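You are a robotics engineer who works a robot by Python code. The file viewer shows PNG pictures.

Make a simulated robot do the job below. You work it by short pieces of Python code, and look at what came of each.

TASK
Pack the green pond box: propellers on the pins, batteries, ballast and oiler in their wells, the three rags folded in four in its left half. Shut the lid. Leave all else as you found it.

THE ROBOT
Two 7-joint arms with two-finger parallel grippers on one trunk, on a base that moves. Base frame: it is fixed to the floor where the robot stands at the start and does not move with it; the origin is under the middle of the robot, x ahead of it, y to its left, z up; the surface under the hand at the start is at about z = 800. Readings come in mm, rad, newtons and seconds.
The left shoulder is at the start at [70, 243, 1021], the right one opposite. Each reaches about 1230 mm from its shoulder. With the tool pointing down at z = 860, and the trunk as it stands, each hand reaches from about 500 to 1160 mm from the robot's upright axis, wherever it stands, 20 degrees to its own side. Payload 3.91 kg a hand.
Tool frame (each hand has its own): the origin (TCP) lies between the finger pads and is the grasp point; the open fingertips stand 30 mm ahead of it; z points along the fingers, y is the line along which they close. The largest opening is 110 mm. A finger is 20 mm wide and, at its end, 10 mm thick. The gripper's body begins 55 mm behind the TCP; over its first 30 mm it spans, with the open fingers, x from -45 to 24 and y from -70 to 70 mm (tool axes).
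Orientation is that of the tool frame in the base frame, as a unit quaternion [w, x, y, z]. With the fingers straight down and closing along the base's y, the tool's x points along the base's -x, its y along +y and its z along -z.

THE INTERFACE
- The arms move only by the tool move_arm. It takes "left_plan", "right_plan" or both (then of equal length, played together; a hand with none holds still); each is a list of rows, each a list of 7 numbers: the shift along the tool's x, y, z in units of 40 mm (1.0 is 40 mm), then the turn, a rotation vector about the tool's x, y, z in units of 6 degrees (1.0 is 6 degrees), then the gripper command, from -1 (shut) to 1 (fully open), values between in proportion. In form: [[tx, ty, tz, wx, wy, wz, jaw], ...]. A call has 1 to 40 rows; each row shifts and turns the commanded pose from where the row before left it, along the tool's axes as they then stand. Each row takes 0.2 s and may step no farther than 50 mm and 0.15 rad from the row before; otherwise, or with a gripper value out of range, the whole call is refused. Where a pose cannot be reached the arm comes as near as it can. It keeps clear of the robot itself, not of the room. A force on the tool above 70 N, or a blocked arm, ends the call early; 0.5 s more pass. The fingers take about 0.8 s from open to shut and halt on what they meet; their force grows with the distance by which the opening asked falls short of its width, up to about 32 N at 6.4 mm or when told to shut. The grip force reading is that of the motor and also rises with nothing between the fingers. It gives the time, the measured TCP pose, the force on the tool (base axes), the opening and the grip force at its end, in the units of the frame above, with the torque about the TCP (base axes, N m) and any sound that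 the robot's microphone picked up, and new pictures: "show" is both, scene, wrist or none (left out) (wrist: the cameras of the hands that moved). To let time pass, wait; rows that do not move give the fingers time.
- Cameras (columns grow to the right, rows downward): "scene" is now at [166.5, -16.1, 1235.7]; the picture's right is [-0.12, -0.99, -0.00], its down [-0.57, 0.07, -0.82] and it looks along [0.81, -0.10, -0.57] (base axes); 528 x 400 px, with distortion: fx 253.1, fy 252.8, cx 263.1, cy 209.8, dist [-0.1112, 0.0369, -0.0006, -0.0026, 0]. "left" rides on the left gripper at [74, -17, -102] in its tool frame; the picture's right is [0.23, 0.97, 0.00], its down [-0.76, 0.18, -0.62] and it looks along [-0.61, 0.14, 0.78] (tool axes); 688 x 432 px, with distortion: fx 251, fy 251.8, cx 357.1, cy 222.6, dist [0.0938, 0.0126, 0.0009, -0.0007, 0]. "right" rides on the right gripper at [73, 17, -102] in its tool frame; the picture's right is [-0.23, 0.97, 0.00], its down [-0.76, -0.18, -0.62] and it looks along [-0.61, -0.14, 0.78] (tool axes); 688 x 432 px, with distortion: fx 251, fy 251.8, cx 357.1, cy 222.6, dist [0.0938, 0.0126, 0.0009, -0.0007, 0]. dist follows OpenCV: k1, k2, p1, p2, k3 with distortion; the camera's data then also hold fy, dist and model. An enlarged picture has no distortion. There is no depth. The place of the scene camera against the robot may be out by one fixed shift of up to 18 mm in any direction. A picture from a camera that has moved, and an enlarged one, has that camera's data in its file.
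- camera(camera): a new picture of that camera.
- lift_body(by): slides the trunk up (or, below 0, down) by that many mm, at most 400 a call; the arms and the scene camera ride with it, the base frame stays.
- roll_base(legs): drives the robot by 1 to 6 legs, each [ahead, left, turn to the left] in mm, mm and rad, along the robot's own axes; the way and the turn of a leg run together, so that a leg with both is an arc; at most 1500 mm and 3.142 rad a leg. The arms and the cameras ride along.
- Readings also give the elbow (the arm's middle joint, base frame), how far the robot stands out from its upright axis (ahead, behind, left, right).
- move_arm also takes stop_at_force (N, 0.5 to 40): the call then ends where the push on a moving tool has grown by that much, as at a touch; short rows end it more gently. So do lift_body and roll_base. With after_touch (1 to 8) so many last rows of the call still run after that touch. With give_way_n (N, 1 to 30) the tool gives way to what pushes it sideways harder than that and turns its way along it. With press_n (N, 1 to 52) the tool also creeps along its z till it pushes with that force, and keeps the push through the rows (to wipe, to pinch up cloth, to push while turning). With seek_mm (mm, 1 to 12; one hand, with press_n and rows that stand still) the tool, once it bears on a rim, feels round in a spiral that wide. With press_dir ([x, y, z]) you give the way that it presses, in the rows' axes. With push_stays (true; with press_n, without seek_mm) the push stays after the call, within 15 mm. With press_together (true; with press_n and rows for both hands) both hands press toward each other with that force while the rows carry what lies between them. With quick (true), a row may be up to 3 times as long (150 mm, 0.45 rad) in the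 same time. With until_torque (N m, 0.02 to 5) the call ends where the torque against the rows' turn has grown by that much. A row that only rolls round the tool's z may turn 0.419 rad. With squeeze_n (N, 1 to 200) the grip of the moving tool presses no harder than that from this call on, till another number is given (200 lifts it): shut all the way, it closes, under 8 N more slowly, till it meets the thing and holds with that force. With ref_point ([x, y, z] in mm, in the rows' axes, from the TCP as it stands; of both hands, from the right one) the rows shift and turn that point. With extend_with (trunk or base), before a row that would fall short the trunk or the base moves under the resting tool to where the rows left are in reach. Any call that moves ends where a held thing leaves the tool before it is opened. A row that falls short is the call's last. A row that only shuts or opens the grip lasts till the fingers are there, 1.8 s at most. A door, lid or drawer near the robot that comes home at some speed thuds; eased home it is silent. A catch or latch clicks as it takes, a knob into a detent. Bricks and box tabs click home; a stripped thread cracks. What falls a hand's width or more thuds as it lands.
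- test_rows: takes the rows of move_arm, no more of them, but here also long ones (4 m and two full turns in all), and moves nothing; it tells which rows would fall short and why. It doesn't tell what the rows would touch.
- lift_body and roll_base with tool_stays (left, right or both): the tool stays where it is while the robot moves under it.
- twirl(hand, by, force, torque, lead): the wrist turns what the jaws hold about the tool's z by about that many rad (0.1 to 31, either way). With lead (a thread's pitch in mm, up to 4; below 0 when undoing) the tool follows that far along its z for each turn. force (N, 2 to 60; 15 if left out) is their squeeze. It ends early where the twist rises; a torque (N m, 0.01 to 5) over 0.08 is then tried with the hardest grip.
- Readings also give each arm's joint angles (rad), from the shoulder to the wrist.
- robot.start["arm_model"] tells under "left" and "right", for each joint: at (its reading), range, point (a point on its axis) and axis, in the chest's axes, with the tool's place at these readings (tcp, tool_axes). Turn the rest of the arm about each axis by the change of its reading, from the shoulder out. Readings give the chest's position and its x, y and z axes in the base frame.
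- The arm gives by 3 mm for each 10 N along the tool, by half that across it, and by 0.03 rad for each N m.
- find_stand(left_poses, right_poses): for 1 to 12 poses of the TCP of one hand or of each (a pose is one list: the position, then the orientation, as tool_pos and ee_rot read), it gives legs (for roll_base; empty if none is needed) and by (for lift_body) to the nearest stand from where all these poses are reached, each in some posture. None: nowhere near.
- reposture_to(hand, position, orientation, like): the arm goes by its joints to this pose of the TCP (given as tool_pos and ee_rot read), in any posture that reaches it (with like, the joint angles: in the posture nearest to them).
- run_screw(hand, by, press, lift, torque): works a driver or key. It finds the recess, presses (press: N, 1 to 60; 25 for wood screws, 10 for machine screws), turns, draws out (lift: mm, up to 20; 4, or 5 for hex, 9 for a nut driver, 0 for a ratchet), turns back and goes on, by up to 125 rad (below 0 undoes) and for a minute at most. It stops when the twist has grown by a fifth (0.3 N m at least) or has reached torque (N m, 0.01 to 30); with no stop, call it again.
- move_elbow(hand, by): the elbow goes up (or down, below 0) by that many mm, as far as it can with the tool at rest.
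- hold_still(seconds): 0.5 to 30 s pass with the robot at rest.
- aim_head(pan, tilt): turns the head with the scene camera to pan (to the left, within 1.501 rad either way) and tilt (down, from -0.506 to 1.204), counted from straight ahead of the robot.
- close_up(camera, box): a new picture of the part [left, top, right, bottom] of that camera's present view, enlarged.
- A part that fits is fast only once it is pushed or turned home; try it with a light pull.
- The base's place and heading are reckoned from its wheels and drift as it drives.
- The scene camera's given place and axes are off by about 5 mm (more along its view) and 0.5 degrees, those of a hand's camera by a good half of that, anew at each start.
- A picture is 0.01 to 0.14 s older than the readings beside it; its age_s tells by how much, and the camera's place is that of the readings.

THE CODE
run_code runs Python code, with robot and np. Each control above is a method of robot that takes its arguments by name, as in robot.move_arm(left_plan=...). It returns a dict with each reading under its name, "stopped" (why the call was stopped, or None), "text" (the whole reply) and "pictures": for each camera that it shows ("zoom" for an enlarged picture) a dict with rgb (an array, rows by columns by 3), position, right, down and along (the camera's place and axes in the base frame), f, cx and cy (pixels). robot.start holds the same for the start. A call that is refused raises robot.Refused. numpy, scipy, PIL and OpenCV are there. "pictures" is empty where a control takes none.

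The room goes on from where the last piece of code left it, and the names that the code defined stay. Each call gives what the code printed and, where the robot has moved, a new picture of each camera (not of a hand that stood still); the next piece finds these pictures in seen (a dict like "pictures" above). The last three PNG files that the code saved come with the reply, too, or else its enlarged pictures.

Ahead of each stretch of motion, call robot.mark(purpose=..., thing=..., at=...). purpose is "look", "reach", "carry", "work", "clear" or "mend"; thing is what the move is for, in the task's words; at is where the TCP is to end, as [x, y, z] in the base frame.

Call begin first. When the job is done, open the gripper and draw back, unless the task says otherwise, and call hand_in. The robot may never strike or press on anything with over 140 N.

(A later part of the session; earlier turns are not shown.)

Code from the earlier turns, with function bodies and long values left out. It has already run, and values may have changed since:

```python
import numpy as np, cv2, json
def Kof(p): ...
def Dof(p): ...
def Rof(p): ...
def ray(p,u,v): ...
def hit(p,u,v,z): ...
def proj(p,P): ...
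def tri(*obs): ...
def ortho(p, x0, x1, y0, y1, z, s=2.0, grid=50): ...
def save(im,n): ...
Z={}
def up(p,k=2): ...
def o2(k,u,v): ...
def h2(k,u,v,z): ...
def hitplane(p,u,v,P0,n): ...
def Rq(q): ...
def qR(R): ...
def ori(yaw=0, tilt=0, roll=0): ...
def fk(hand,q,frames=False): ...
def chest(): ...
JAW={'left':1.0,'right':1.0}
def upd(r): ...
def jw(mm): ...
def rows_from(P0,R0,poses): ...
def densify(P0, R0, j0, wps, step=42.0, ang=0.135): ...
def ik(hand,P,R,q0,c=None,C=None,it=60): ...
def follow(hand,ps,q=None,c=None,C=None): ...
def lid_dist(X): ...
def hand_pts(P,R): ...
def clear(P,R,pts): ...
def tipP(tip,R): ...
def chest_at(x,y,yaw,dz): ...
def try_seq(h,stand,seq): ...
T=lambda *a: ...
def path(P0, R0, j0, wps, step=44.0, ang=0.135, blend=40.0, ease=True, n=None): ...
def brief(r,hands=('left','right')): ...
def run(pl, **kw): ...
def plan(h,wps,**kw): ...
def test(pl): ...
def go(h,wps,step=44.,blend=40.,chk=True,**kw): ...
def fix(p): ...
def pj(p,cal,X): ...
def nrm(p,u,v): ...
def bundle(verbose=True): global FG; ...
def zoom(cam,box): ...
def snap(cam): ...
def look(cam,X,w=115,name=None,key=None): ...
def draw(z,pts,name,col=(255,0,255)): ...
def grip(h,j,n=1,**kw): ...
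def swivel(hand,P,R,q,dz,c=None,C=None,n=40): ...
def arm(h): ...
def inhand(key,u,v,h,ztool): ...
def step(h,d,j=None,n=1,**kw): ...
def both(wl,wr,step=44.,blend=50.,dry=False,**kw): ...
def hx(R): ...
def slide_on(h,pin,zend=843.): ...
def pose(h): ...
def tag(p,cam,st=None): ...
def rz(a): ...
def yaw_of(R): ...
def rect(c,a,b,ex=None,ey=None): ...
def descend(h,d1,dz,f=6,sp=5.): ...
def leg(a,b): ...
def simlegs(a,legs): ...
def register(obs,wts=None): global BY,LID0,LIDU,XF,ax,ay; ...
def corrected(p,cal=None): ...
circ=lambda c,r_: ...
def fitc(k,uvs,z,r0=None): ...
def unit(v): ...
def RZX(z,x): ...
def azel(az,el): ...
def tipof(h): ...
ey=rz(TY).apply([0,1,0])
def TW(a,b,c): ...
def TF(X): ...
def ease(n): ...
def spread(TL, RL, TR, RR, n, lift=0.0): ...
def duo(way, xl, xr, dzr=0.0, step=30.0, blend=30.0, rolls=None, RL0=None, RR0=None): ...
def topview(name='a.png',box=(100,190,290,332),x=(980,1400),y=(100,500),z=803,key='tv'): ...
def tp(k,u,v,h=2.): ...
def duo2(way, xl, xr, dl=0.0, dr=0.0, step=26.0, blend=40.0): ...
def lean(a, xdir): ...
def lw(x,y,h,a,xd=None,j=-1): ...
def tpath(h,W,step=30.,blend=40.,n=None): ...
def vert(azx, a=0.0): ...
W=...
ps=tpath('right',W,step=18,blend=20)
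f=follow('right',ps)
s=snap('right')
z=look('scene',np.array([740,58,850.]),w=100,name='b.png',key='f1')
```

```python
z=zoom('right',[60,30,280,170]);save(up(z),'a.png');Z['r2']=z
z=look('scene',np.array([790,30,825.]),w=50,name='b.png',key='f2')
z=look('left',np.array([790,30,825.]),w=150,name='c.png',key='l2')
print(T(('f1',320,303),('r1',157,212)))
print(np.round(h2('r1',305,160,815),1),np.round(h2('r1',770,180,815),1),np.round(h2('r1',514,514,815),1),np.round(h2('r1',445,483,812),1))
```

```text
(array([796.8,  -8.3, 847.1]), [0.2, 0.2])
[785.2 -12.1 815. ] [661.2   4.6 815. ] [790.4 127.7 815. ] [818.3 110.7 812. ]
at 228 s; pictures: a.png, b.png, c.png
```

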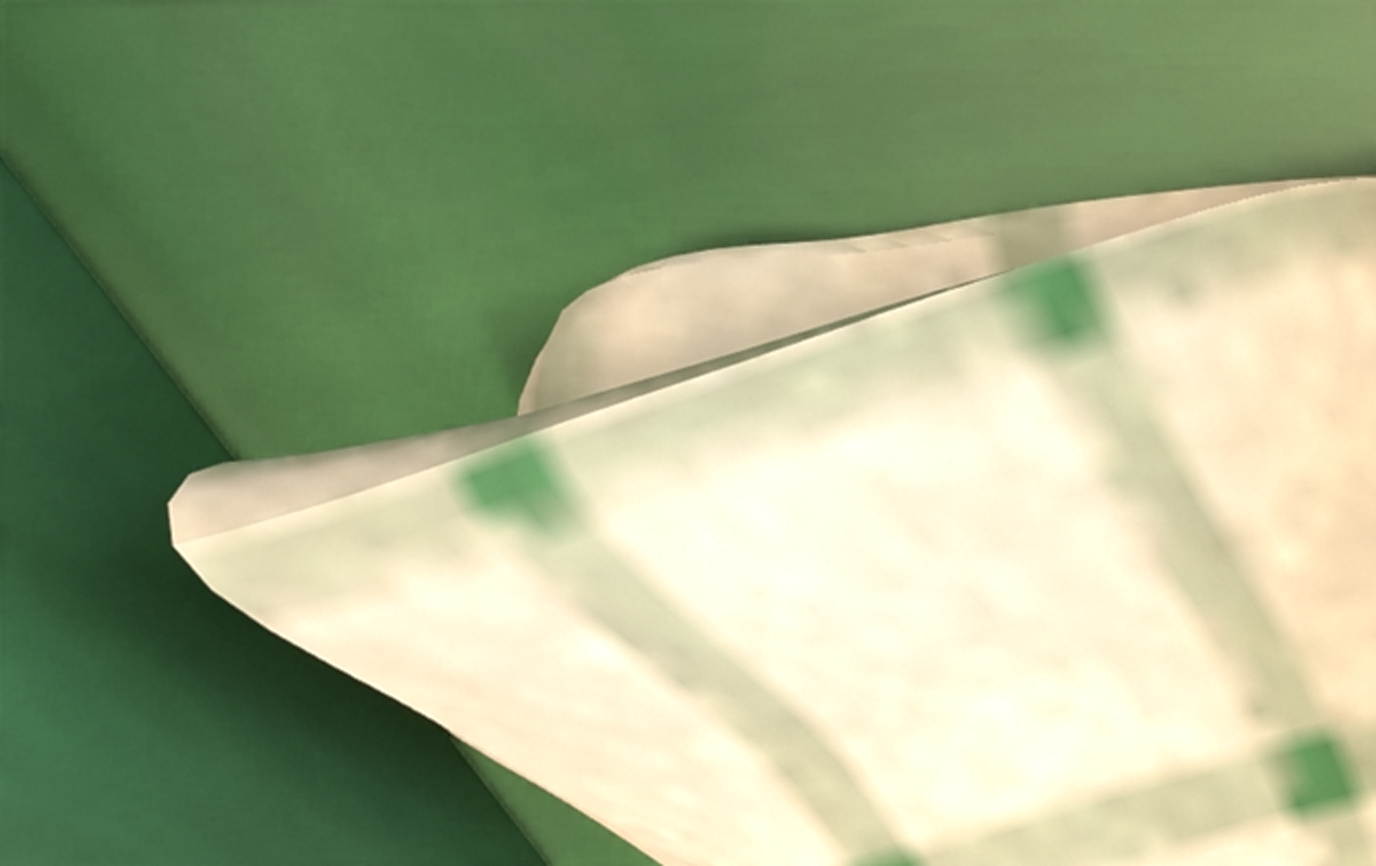

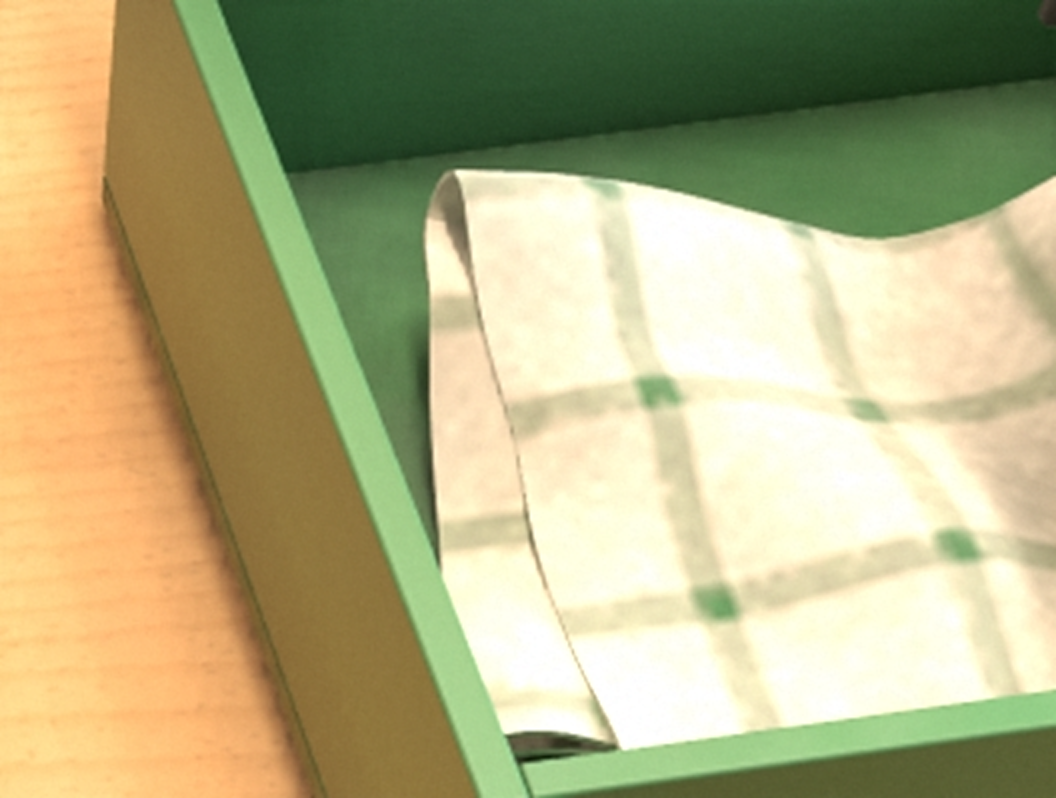

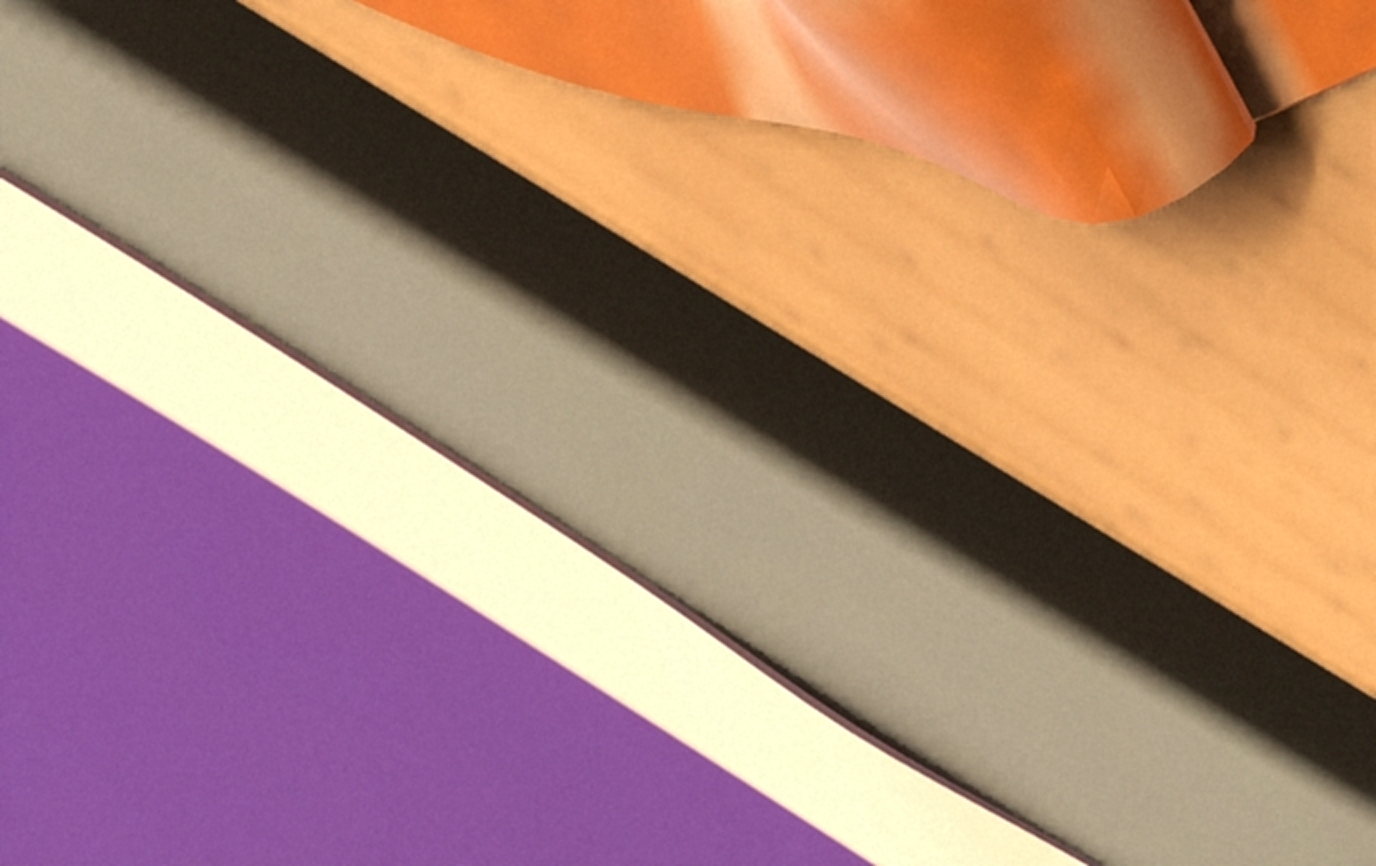

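```python
W=[(np.array([745,56,925.]),lean(-18,-ey),-1),(np.array([795,60,1040.]),lean(-16,-ey),-1),(np.array([878,64,1045.]),lean(-8,-ey),-1),(np.array([880,64,985.]),lean(-14,-ey),-1),(np.array([815,60,945.]),lean(-34,-ey),-1),(np.array([765,57,900.]),lean(-38,-ey),-1)]
ps=tpath('right',W,step=26,blend=25)
robot.mark(purpose='mend',thing='white rag',at=[float(v) for v in ps[-1][0]])
f=follow('right',ps);print([clear(p[0],p[1],x[2]) for p,x in list(zip(ps,f))[::3]])
print(np.round(hand_pts(*ps[-1][:2]).min(0)))
if test({'right':ps}): r=run({'right':ps})
s=snap('right');save(up(s),'a.png');Z['r1']=s
z=look('scene',np.array([800,58,870.]),w=100,name='b.png',key='f1')
```

```text
[(35, 91, 106), (45, 102, 116), (56, 114, 131), (71, 127, 166), (74, 128, 169), (55, 113, 128), (43, 102, 114)]
[624. -51. 924.]
21 rows: every row is in reach
t=232.6 stop=None
 right P=[746.4, 56.0, 924.0] open=3.5 grip=32.0 F=[0.1, 0.0, 1.7] q=[1.473, 1.063, -1.833, 1.63, -0.967, 0.929, 0.262] elbow=[371.0, 451.0, 1256.0] right joints allow a turn about the tool's z of: [3.142, -3.316]
at 234 s; pictures: scene, right, a.png, b.png
```

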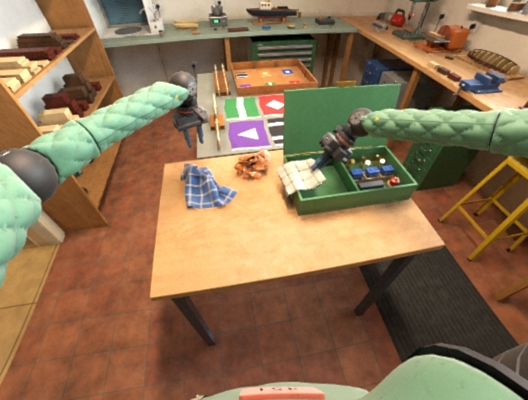

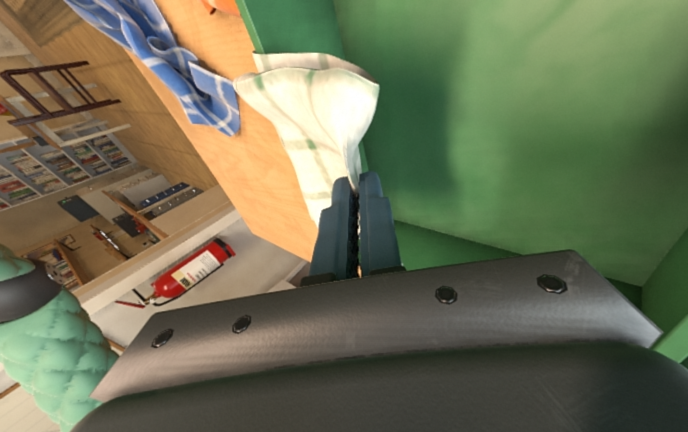

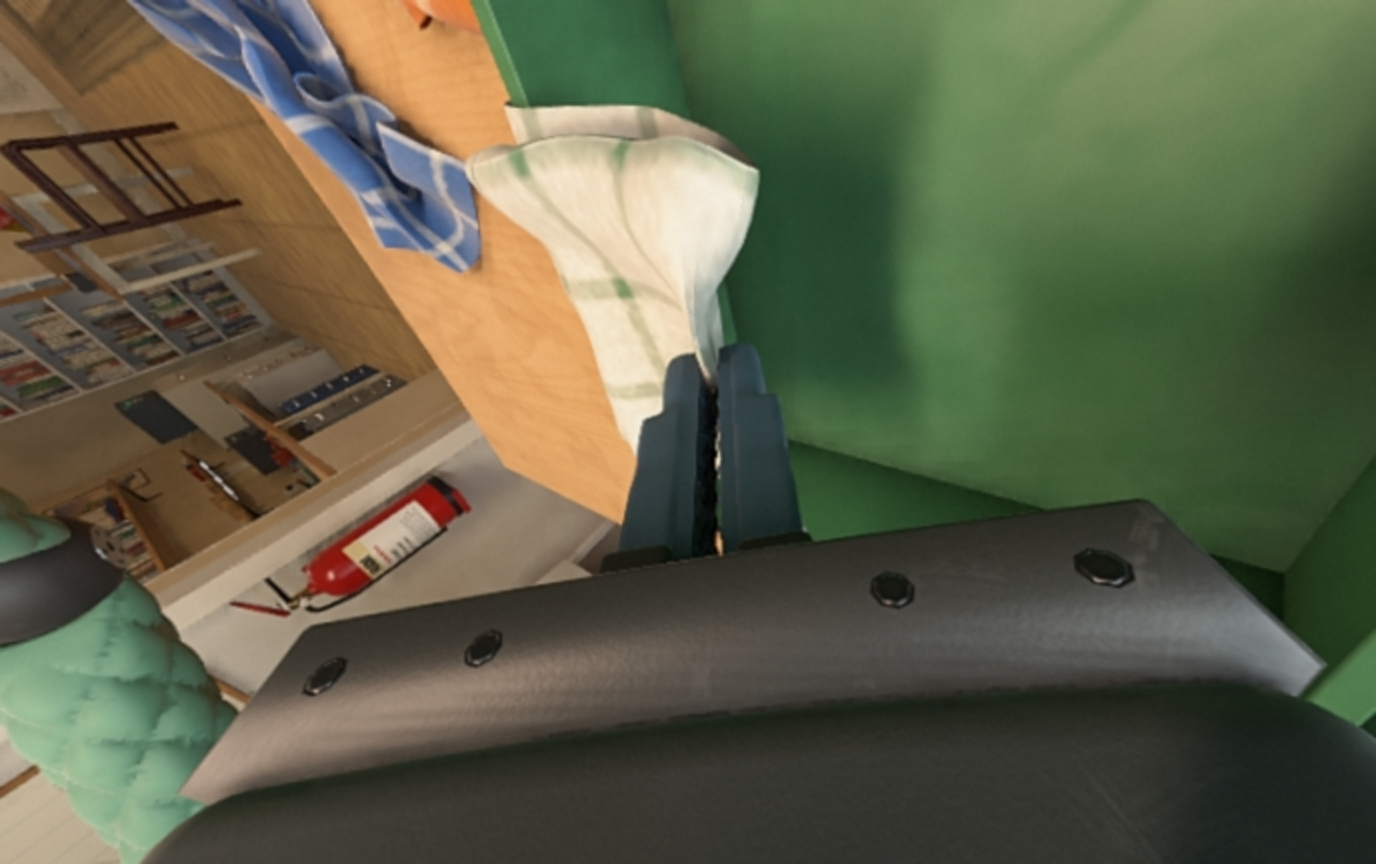

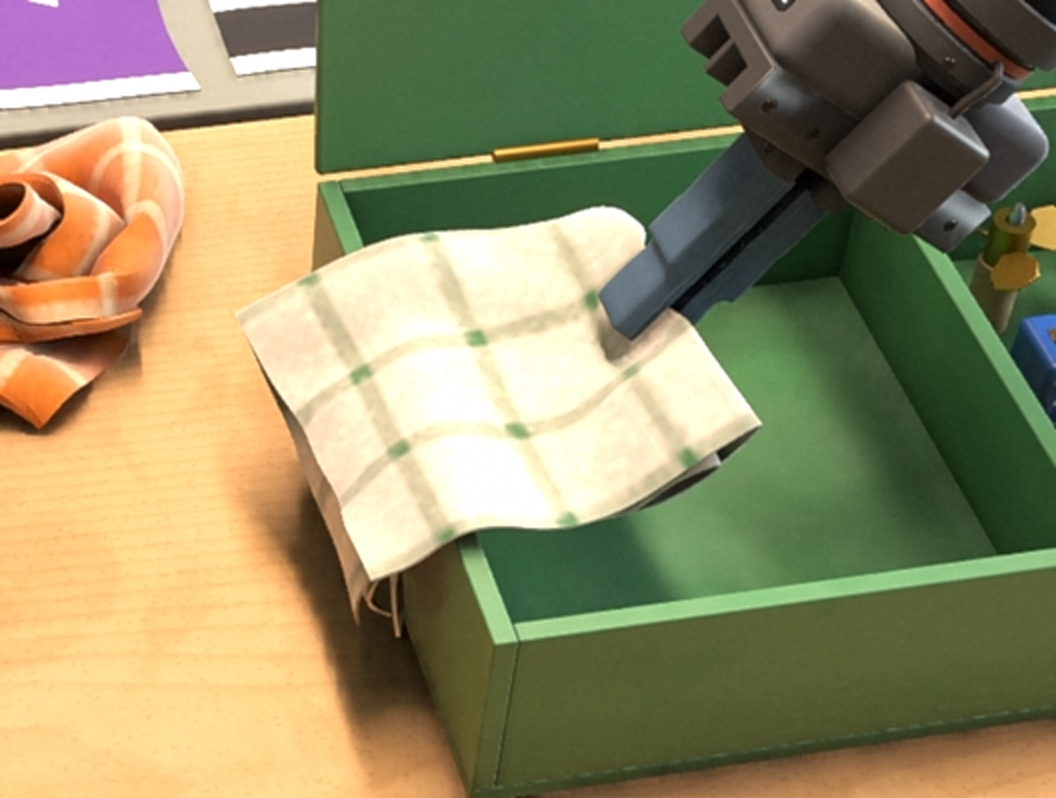

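```python
W=[(np.array([725,55,862.]),lean(-30,-ey),-1),(np.array([692,54,838.]),lean(-18,-ey),-1),(np.array([668,53,826.]),lean(-8,-ey),-1)]
ps=tpath('right',W,step=16,blend=20)
robot.mark(purpose='carry',thing='white rag',at=[float(v) for v in ps[-1][0]])
if test({'right':ps}): r=run({'right':ps})
s=snap('right');save(up(s),'a.png');Z['r1']=s
z=look('scene',np.array([750,58,850.]),w=100,name='b.png',key='f1')
```

```text
9 rows: every row is in reach
t=235.8 stop=None
 right P=[664.9, 53.4, 856.6] open=3.9 grip=31.6 F=[2.0, -0.7, 3.1] q=[1.59, 1.014, -2.059, 1.618, -1.449, 1.009, 0.559] elbow=[386.0, 430.0, 1283.0] right joints allow a turn about the tool's z of: [2.443, -3.491]
at 236 s; pictures: scene, right, a.png, b.png
```

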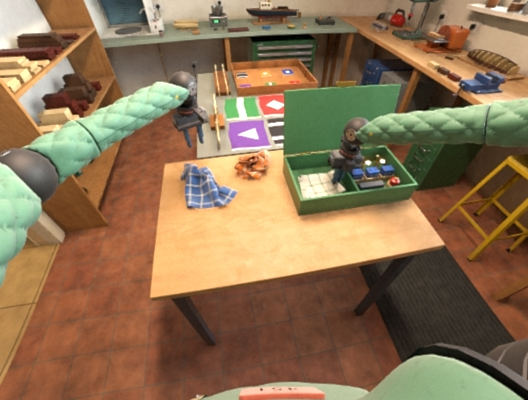

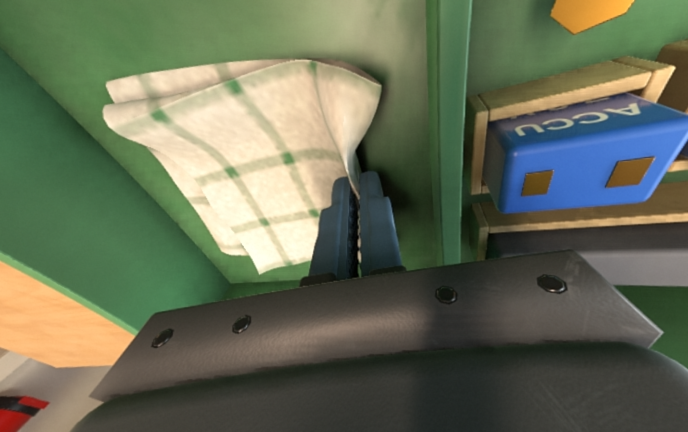

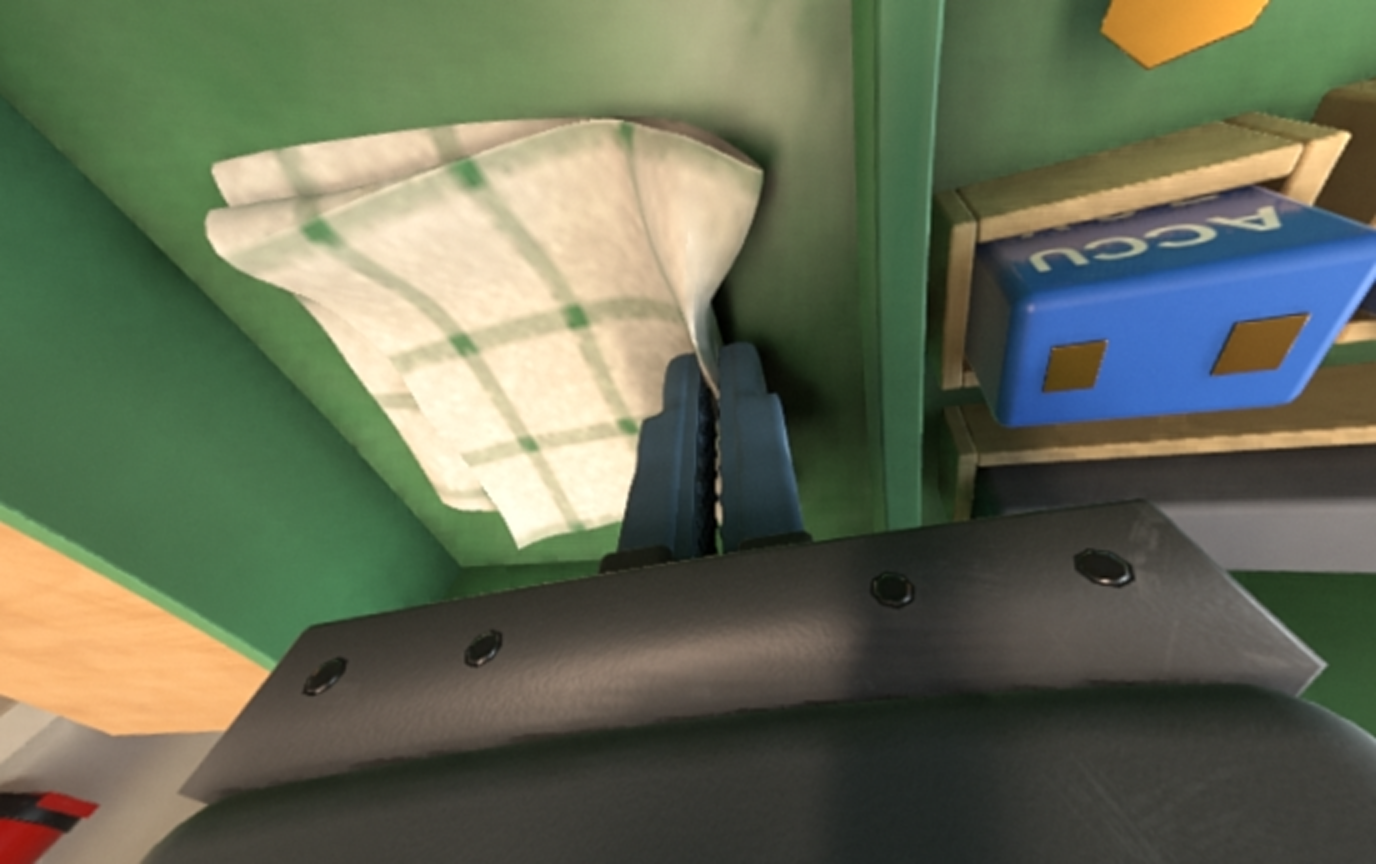

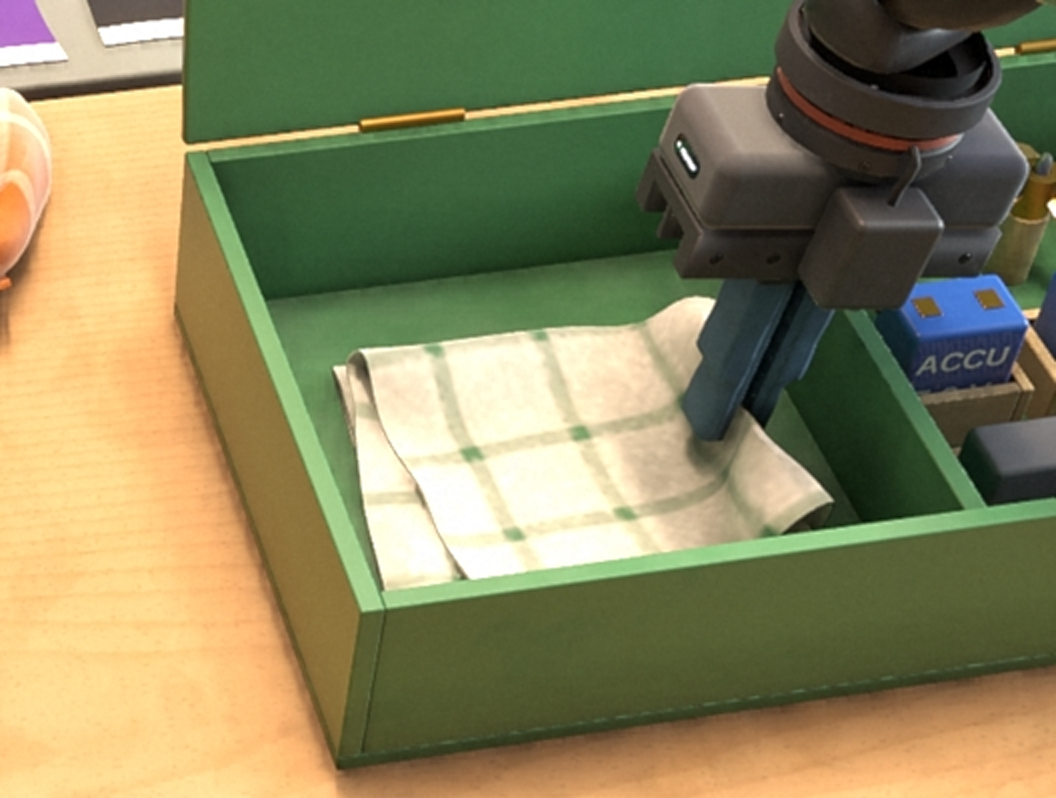

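```python
for n,uv,z_ in [('c1',(520,548),816),('c2',(445,505),814),('far12',(207,215),822),('far34',(213,165),813),('foldfar',(762,172),818),('s',(461,343),816),('s',(575,317),816),('s',(529,442),816),('s',(628,426),816),('s2',(400,402),814)]:
    print(n,np.round(h2('r1',*uv,z_),1))
print(T(('f1',473,453),('r1',461,343)),T(('f1',580,433),('r1',575,317)),T(('f1',514,534),('r1',529,442)),T(('f1',358,351),('r1',215,245)))
print(tipof('right'))
z=zoom('right',[170,170,350,290]);save(up(z),'a.png')
```

```text
c1 [781.4 146.7 816. ]
c2 [805.9 118.8 814. ]
far12 [798.3  -1.4 822. ]
far34 [796.1 -10.7 813. ]
foldfar [651.5   4.7 818. ]
s [754.5  41.6 816. ]
s [712.6  36.1 816. ]
s [749.4  83.8 816. ]
s [708.1  78.5 816. ]
s2 [792.8  64.  814. ]
(array([756.9,  42.9, 813.3]), [0.1, 0.1]) (array([714.5,  37.2, 813.1]), [0.4, 0.4]) (array([752. ,  85.9, 813.2]), [0.4, 0.4]) (array([792.9,   3. , 831.1]), [1.0, 1.0])
[669.4  54.  826.9]
at 236 s; pictures: a.png
```

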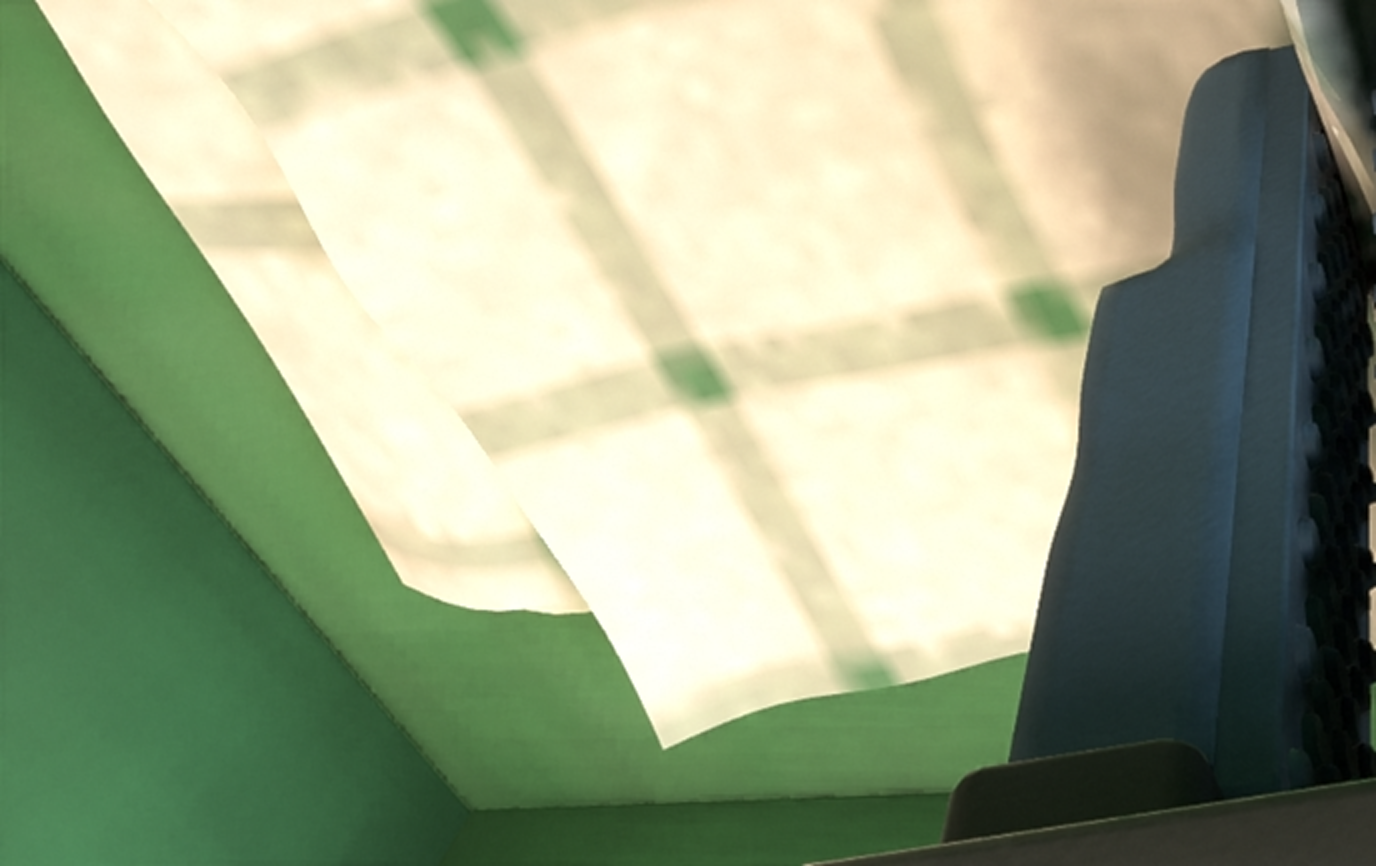

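```python
robot.mark(purpose='clear',thing='white rag',at=[752,55,885])
r=grip('right',jw(20))
W=[(np.array([672,53,858.]),lean(-4,-ey),jw(20)),(np.array([715,54,868.]),lean(0,-ey),jw(14)),(np.array([752,55,850.]),lean(0,-ey),jw(14))]
ps=tpath('right',W,step=26,blend=20)
if test({'right':ps}): r=run({'right':ps})
s=snap('right');save(up(s),'a.png');Z['r1']=s
z=look('scene',np.array([750,58,850.]),w=100,name='b.png',key='f1')
```

```text
t=236.7 stop=None
 right P=[663.7, 53.3, 855.5] open=19.9 grip=0.0 F=[0.2, -0.2, 0.3] q=[1.588, 1.012, -2.059, 1.614, -1.449, 1.012, 0.559] elbow=[386.0, 430.1, 1282.0] right joints allow a turn about the tool's z of: [2.443, -3.491]
6 rows: every row is in reach
t=238.3 stop=None
 right P=[752.8, 54.5, 879.4] open=13.7 grip=0.1 F=[-0.3, -0.1, 0.4] q=[1.66, 0.876, -2.112, 1.691, -1.58, 1.091, 0.82] elbow=[436.0, 378.0, 1308.0] right joints allow a turn about the tool's z of: [2.094, -3.665]
at 238 s; pictures: scene, right, a.png, b.png
```

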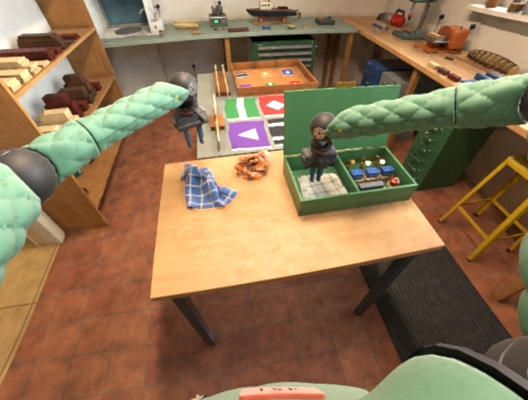

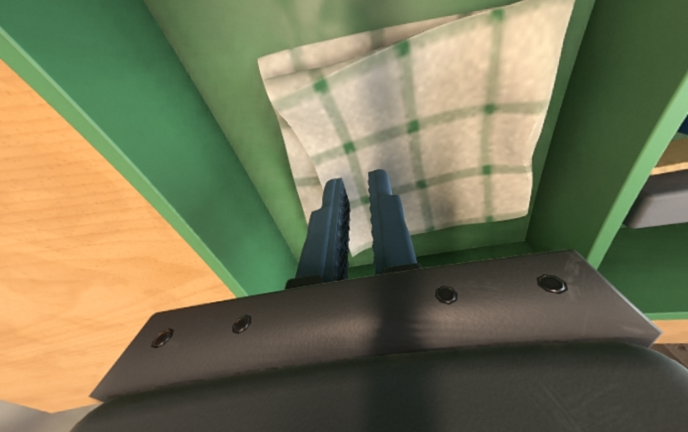

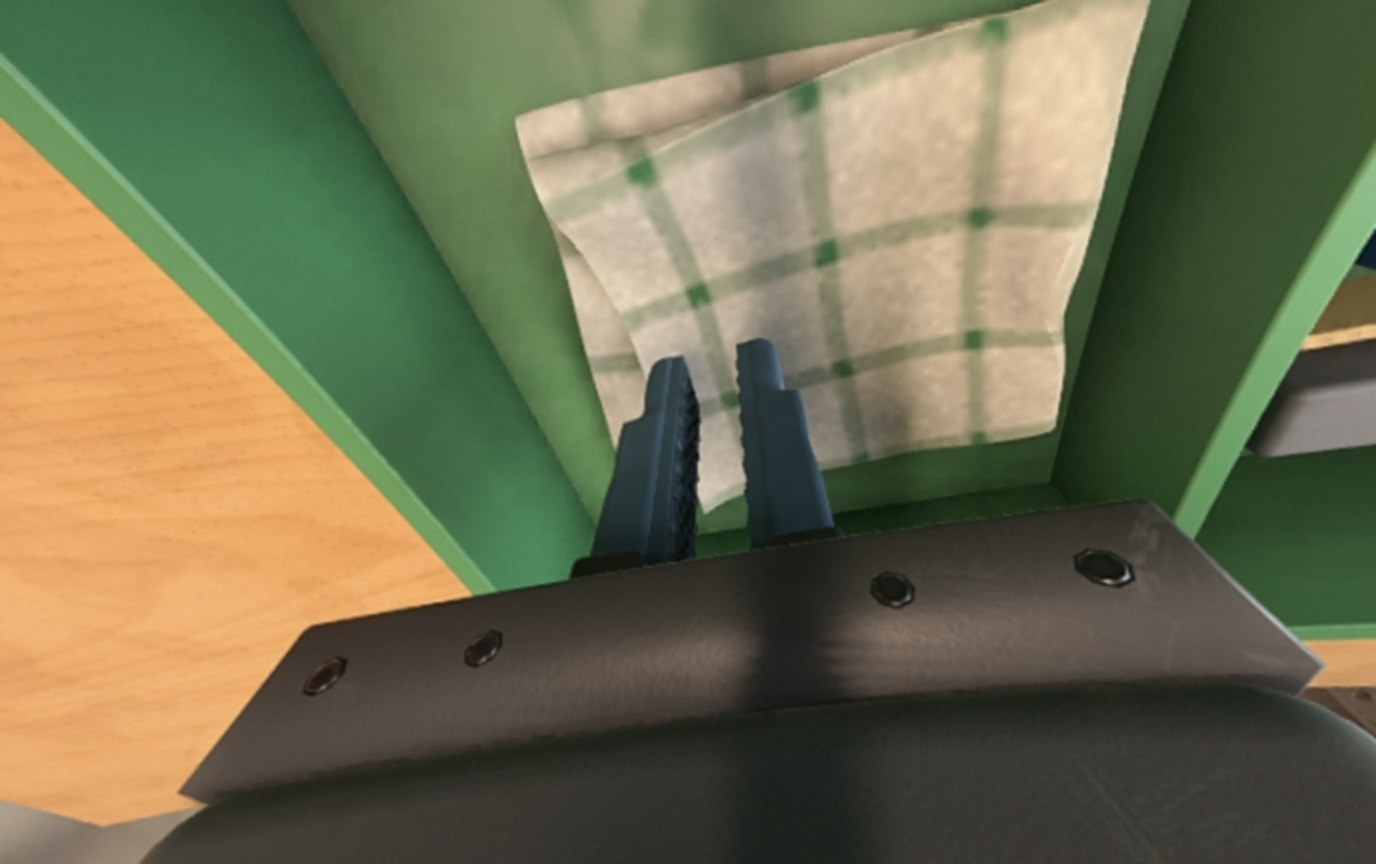

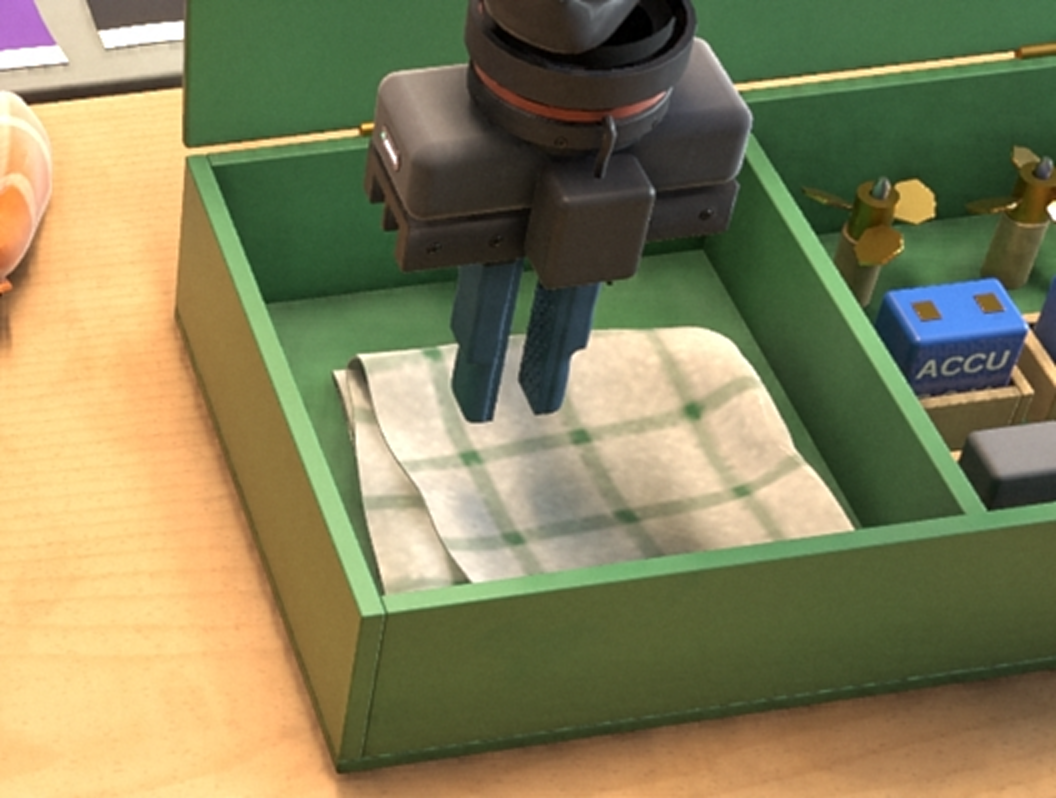

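```python
R0=lean(0,-ey);tip=np.array([753,58,816.])
robot.mark(purpose='work',thing='white rag',at=[772,38,843])
r=go('right',[(tipP(tip,R0),R0,None)],step=20)
j=JAW['right'];P,R=pose('right')
d=R.inv().apply([18,-19,0])/40/5
r=upd(robot.move_arm(right_plan=[[0,0,0,0,0,0,j]]*3+[[float(d[0]),float(d[1]),0,0,0,0,j]]*5,press_n=3));brief(r,['right']);print(tipof('right'))
s=snap('right');save(up(s),'a.png');Z['r1']=s
z=look('scene',np.array([750,58,850.]),w=100,name='b.png',key='f1')
```

```text
3 rows: every row is in reach
t=239.2 stop=None
 right P=[752.1, 58.1, 845.7] open=13.7 grip=0.1 F=[0.0, -0.1, 0.4] q=[1.616, 0.867, -2.117, 1.676, -1.611, 1.052, 0.831] elbow=[440.0, 374.0, 1292.0] right joints allow a turn about the tool's z of: [2.094, -3.665]
t=241.2 stop=None
 right P=[769.7, 39.8, 842.5] open=13.7 grip=0.1 F=[-2.0, 1.5, 5.1] q=[1.599, 0.822, -2.1, 1.623, -1.592, 1.056, 0.82] elbow=[459.0, 359.0, 1286.0] right joints allow a turn about the tool's z of: [2.094, -3.665]
[769.8  40.  812.5]
at 241 s; pictures: scene, right, a.png, b.png
```

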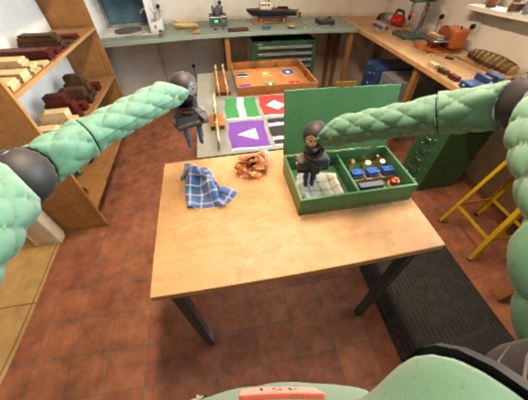

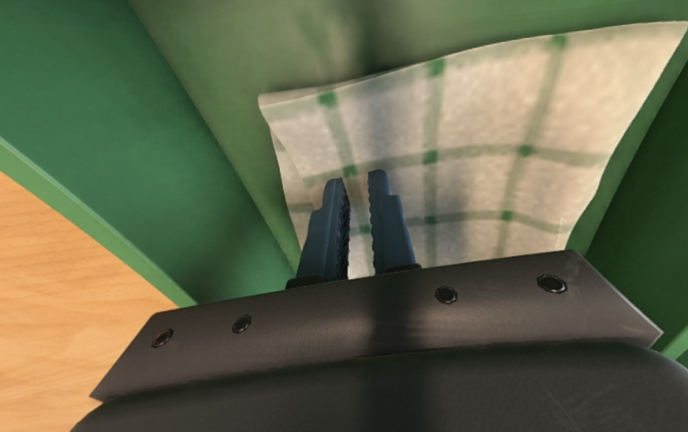

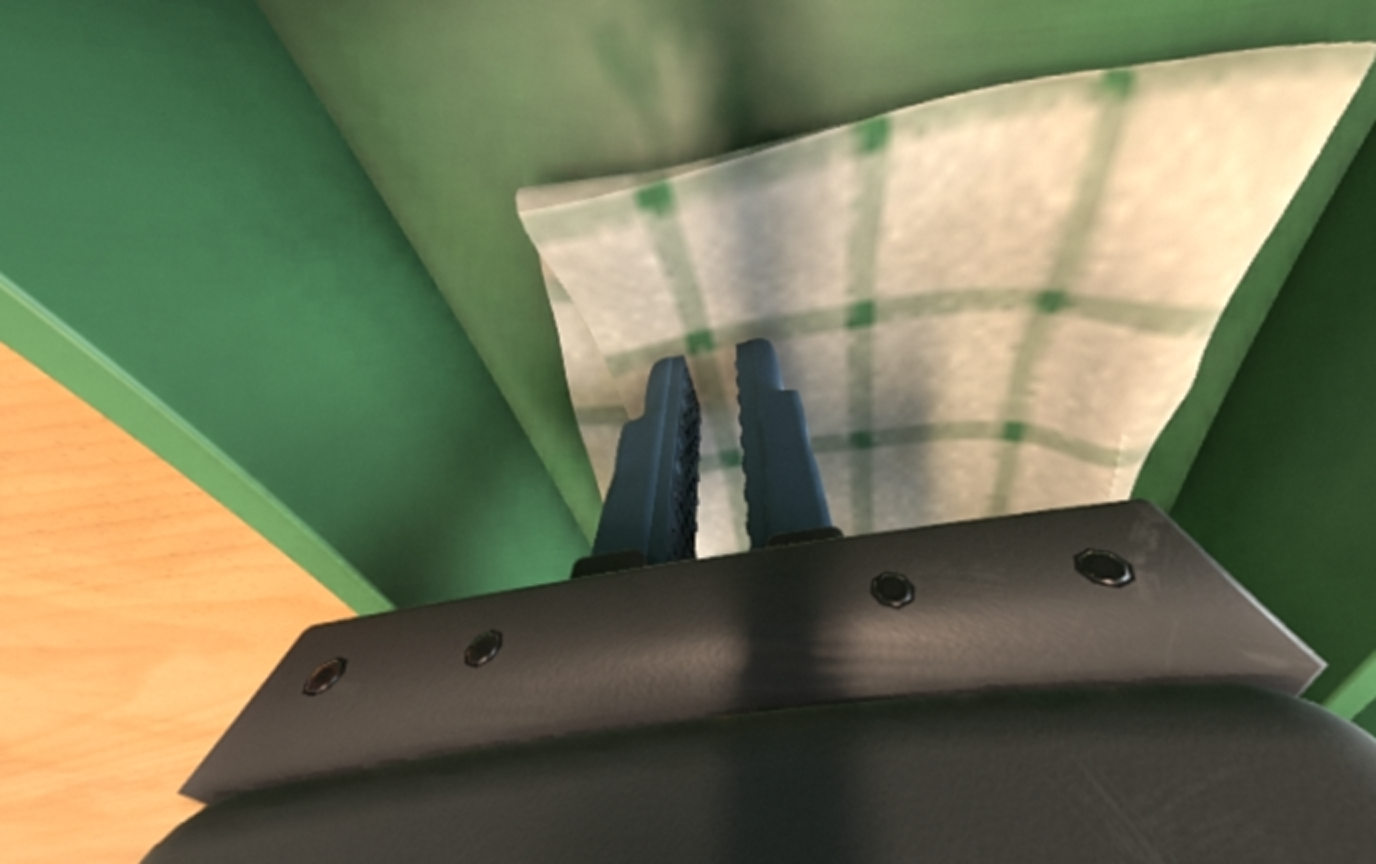

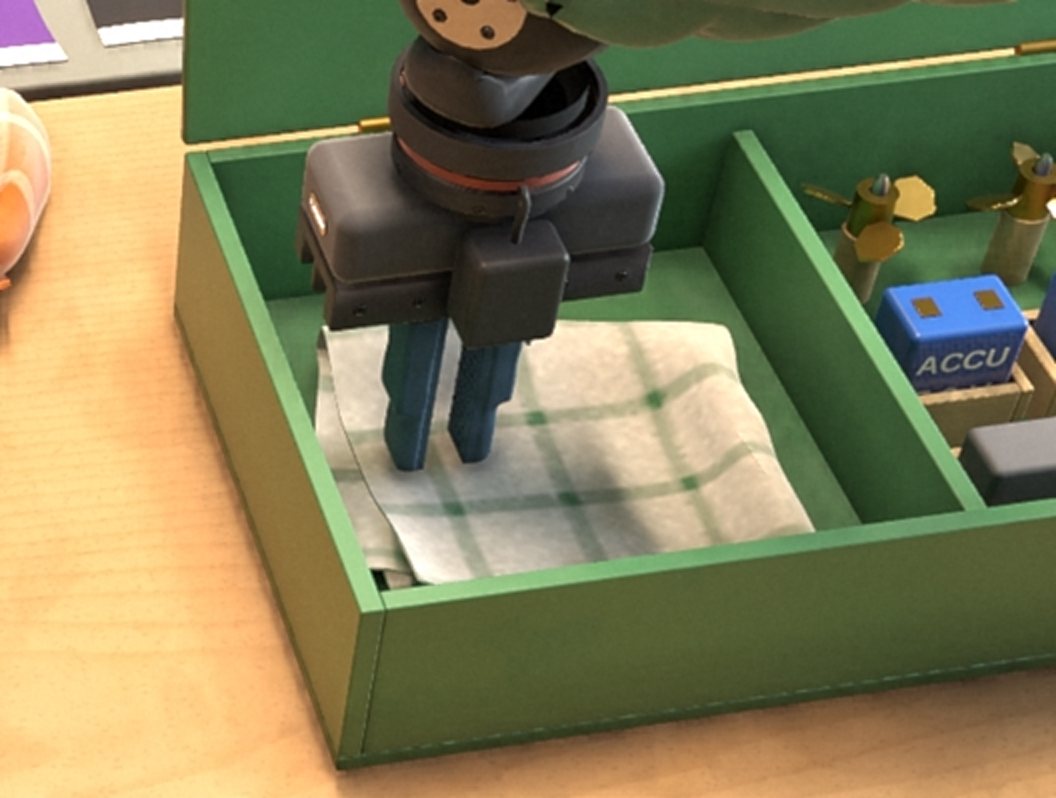

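```python
W=[(np.array([770,42,870.]),R0,jw(20)),(np.array([790,55,925.]),vert(-70),jw(30))]
ps=tpath('right',W,step=36,blend=30)
robot.mark(purpose='clear',thing='white rag',at=[float(v) for v in ps[-1][0]])
if test({'right':ps}): r=run({'right':ps})
z=look('right',np.array([735,60,815.]),w=300,name='a.png',key='r1')
z=look('scene',np.array([740,58,830.]),w=76,name='b.png',key='f1')
```

```text
5 rows: every row is in reach
t=242.7 stop=None
 right P=[790.3, 53.2, 954.4] open=30.4 grip=0.1 F=[0.0, -0.4, 0.2] q=[1.731, 0.864, -2.056, 1.744, -1.534, 1.19, 0.581] elbow=[442.0, 375.0, 1336.0] right joints allow a turn about the tool's z of: [2.443, -3.491]
at 243 s; pictures: scene, right, a.png, b.png
```

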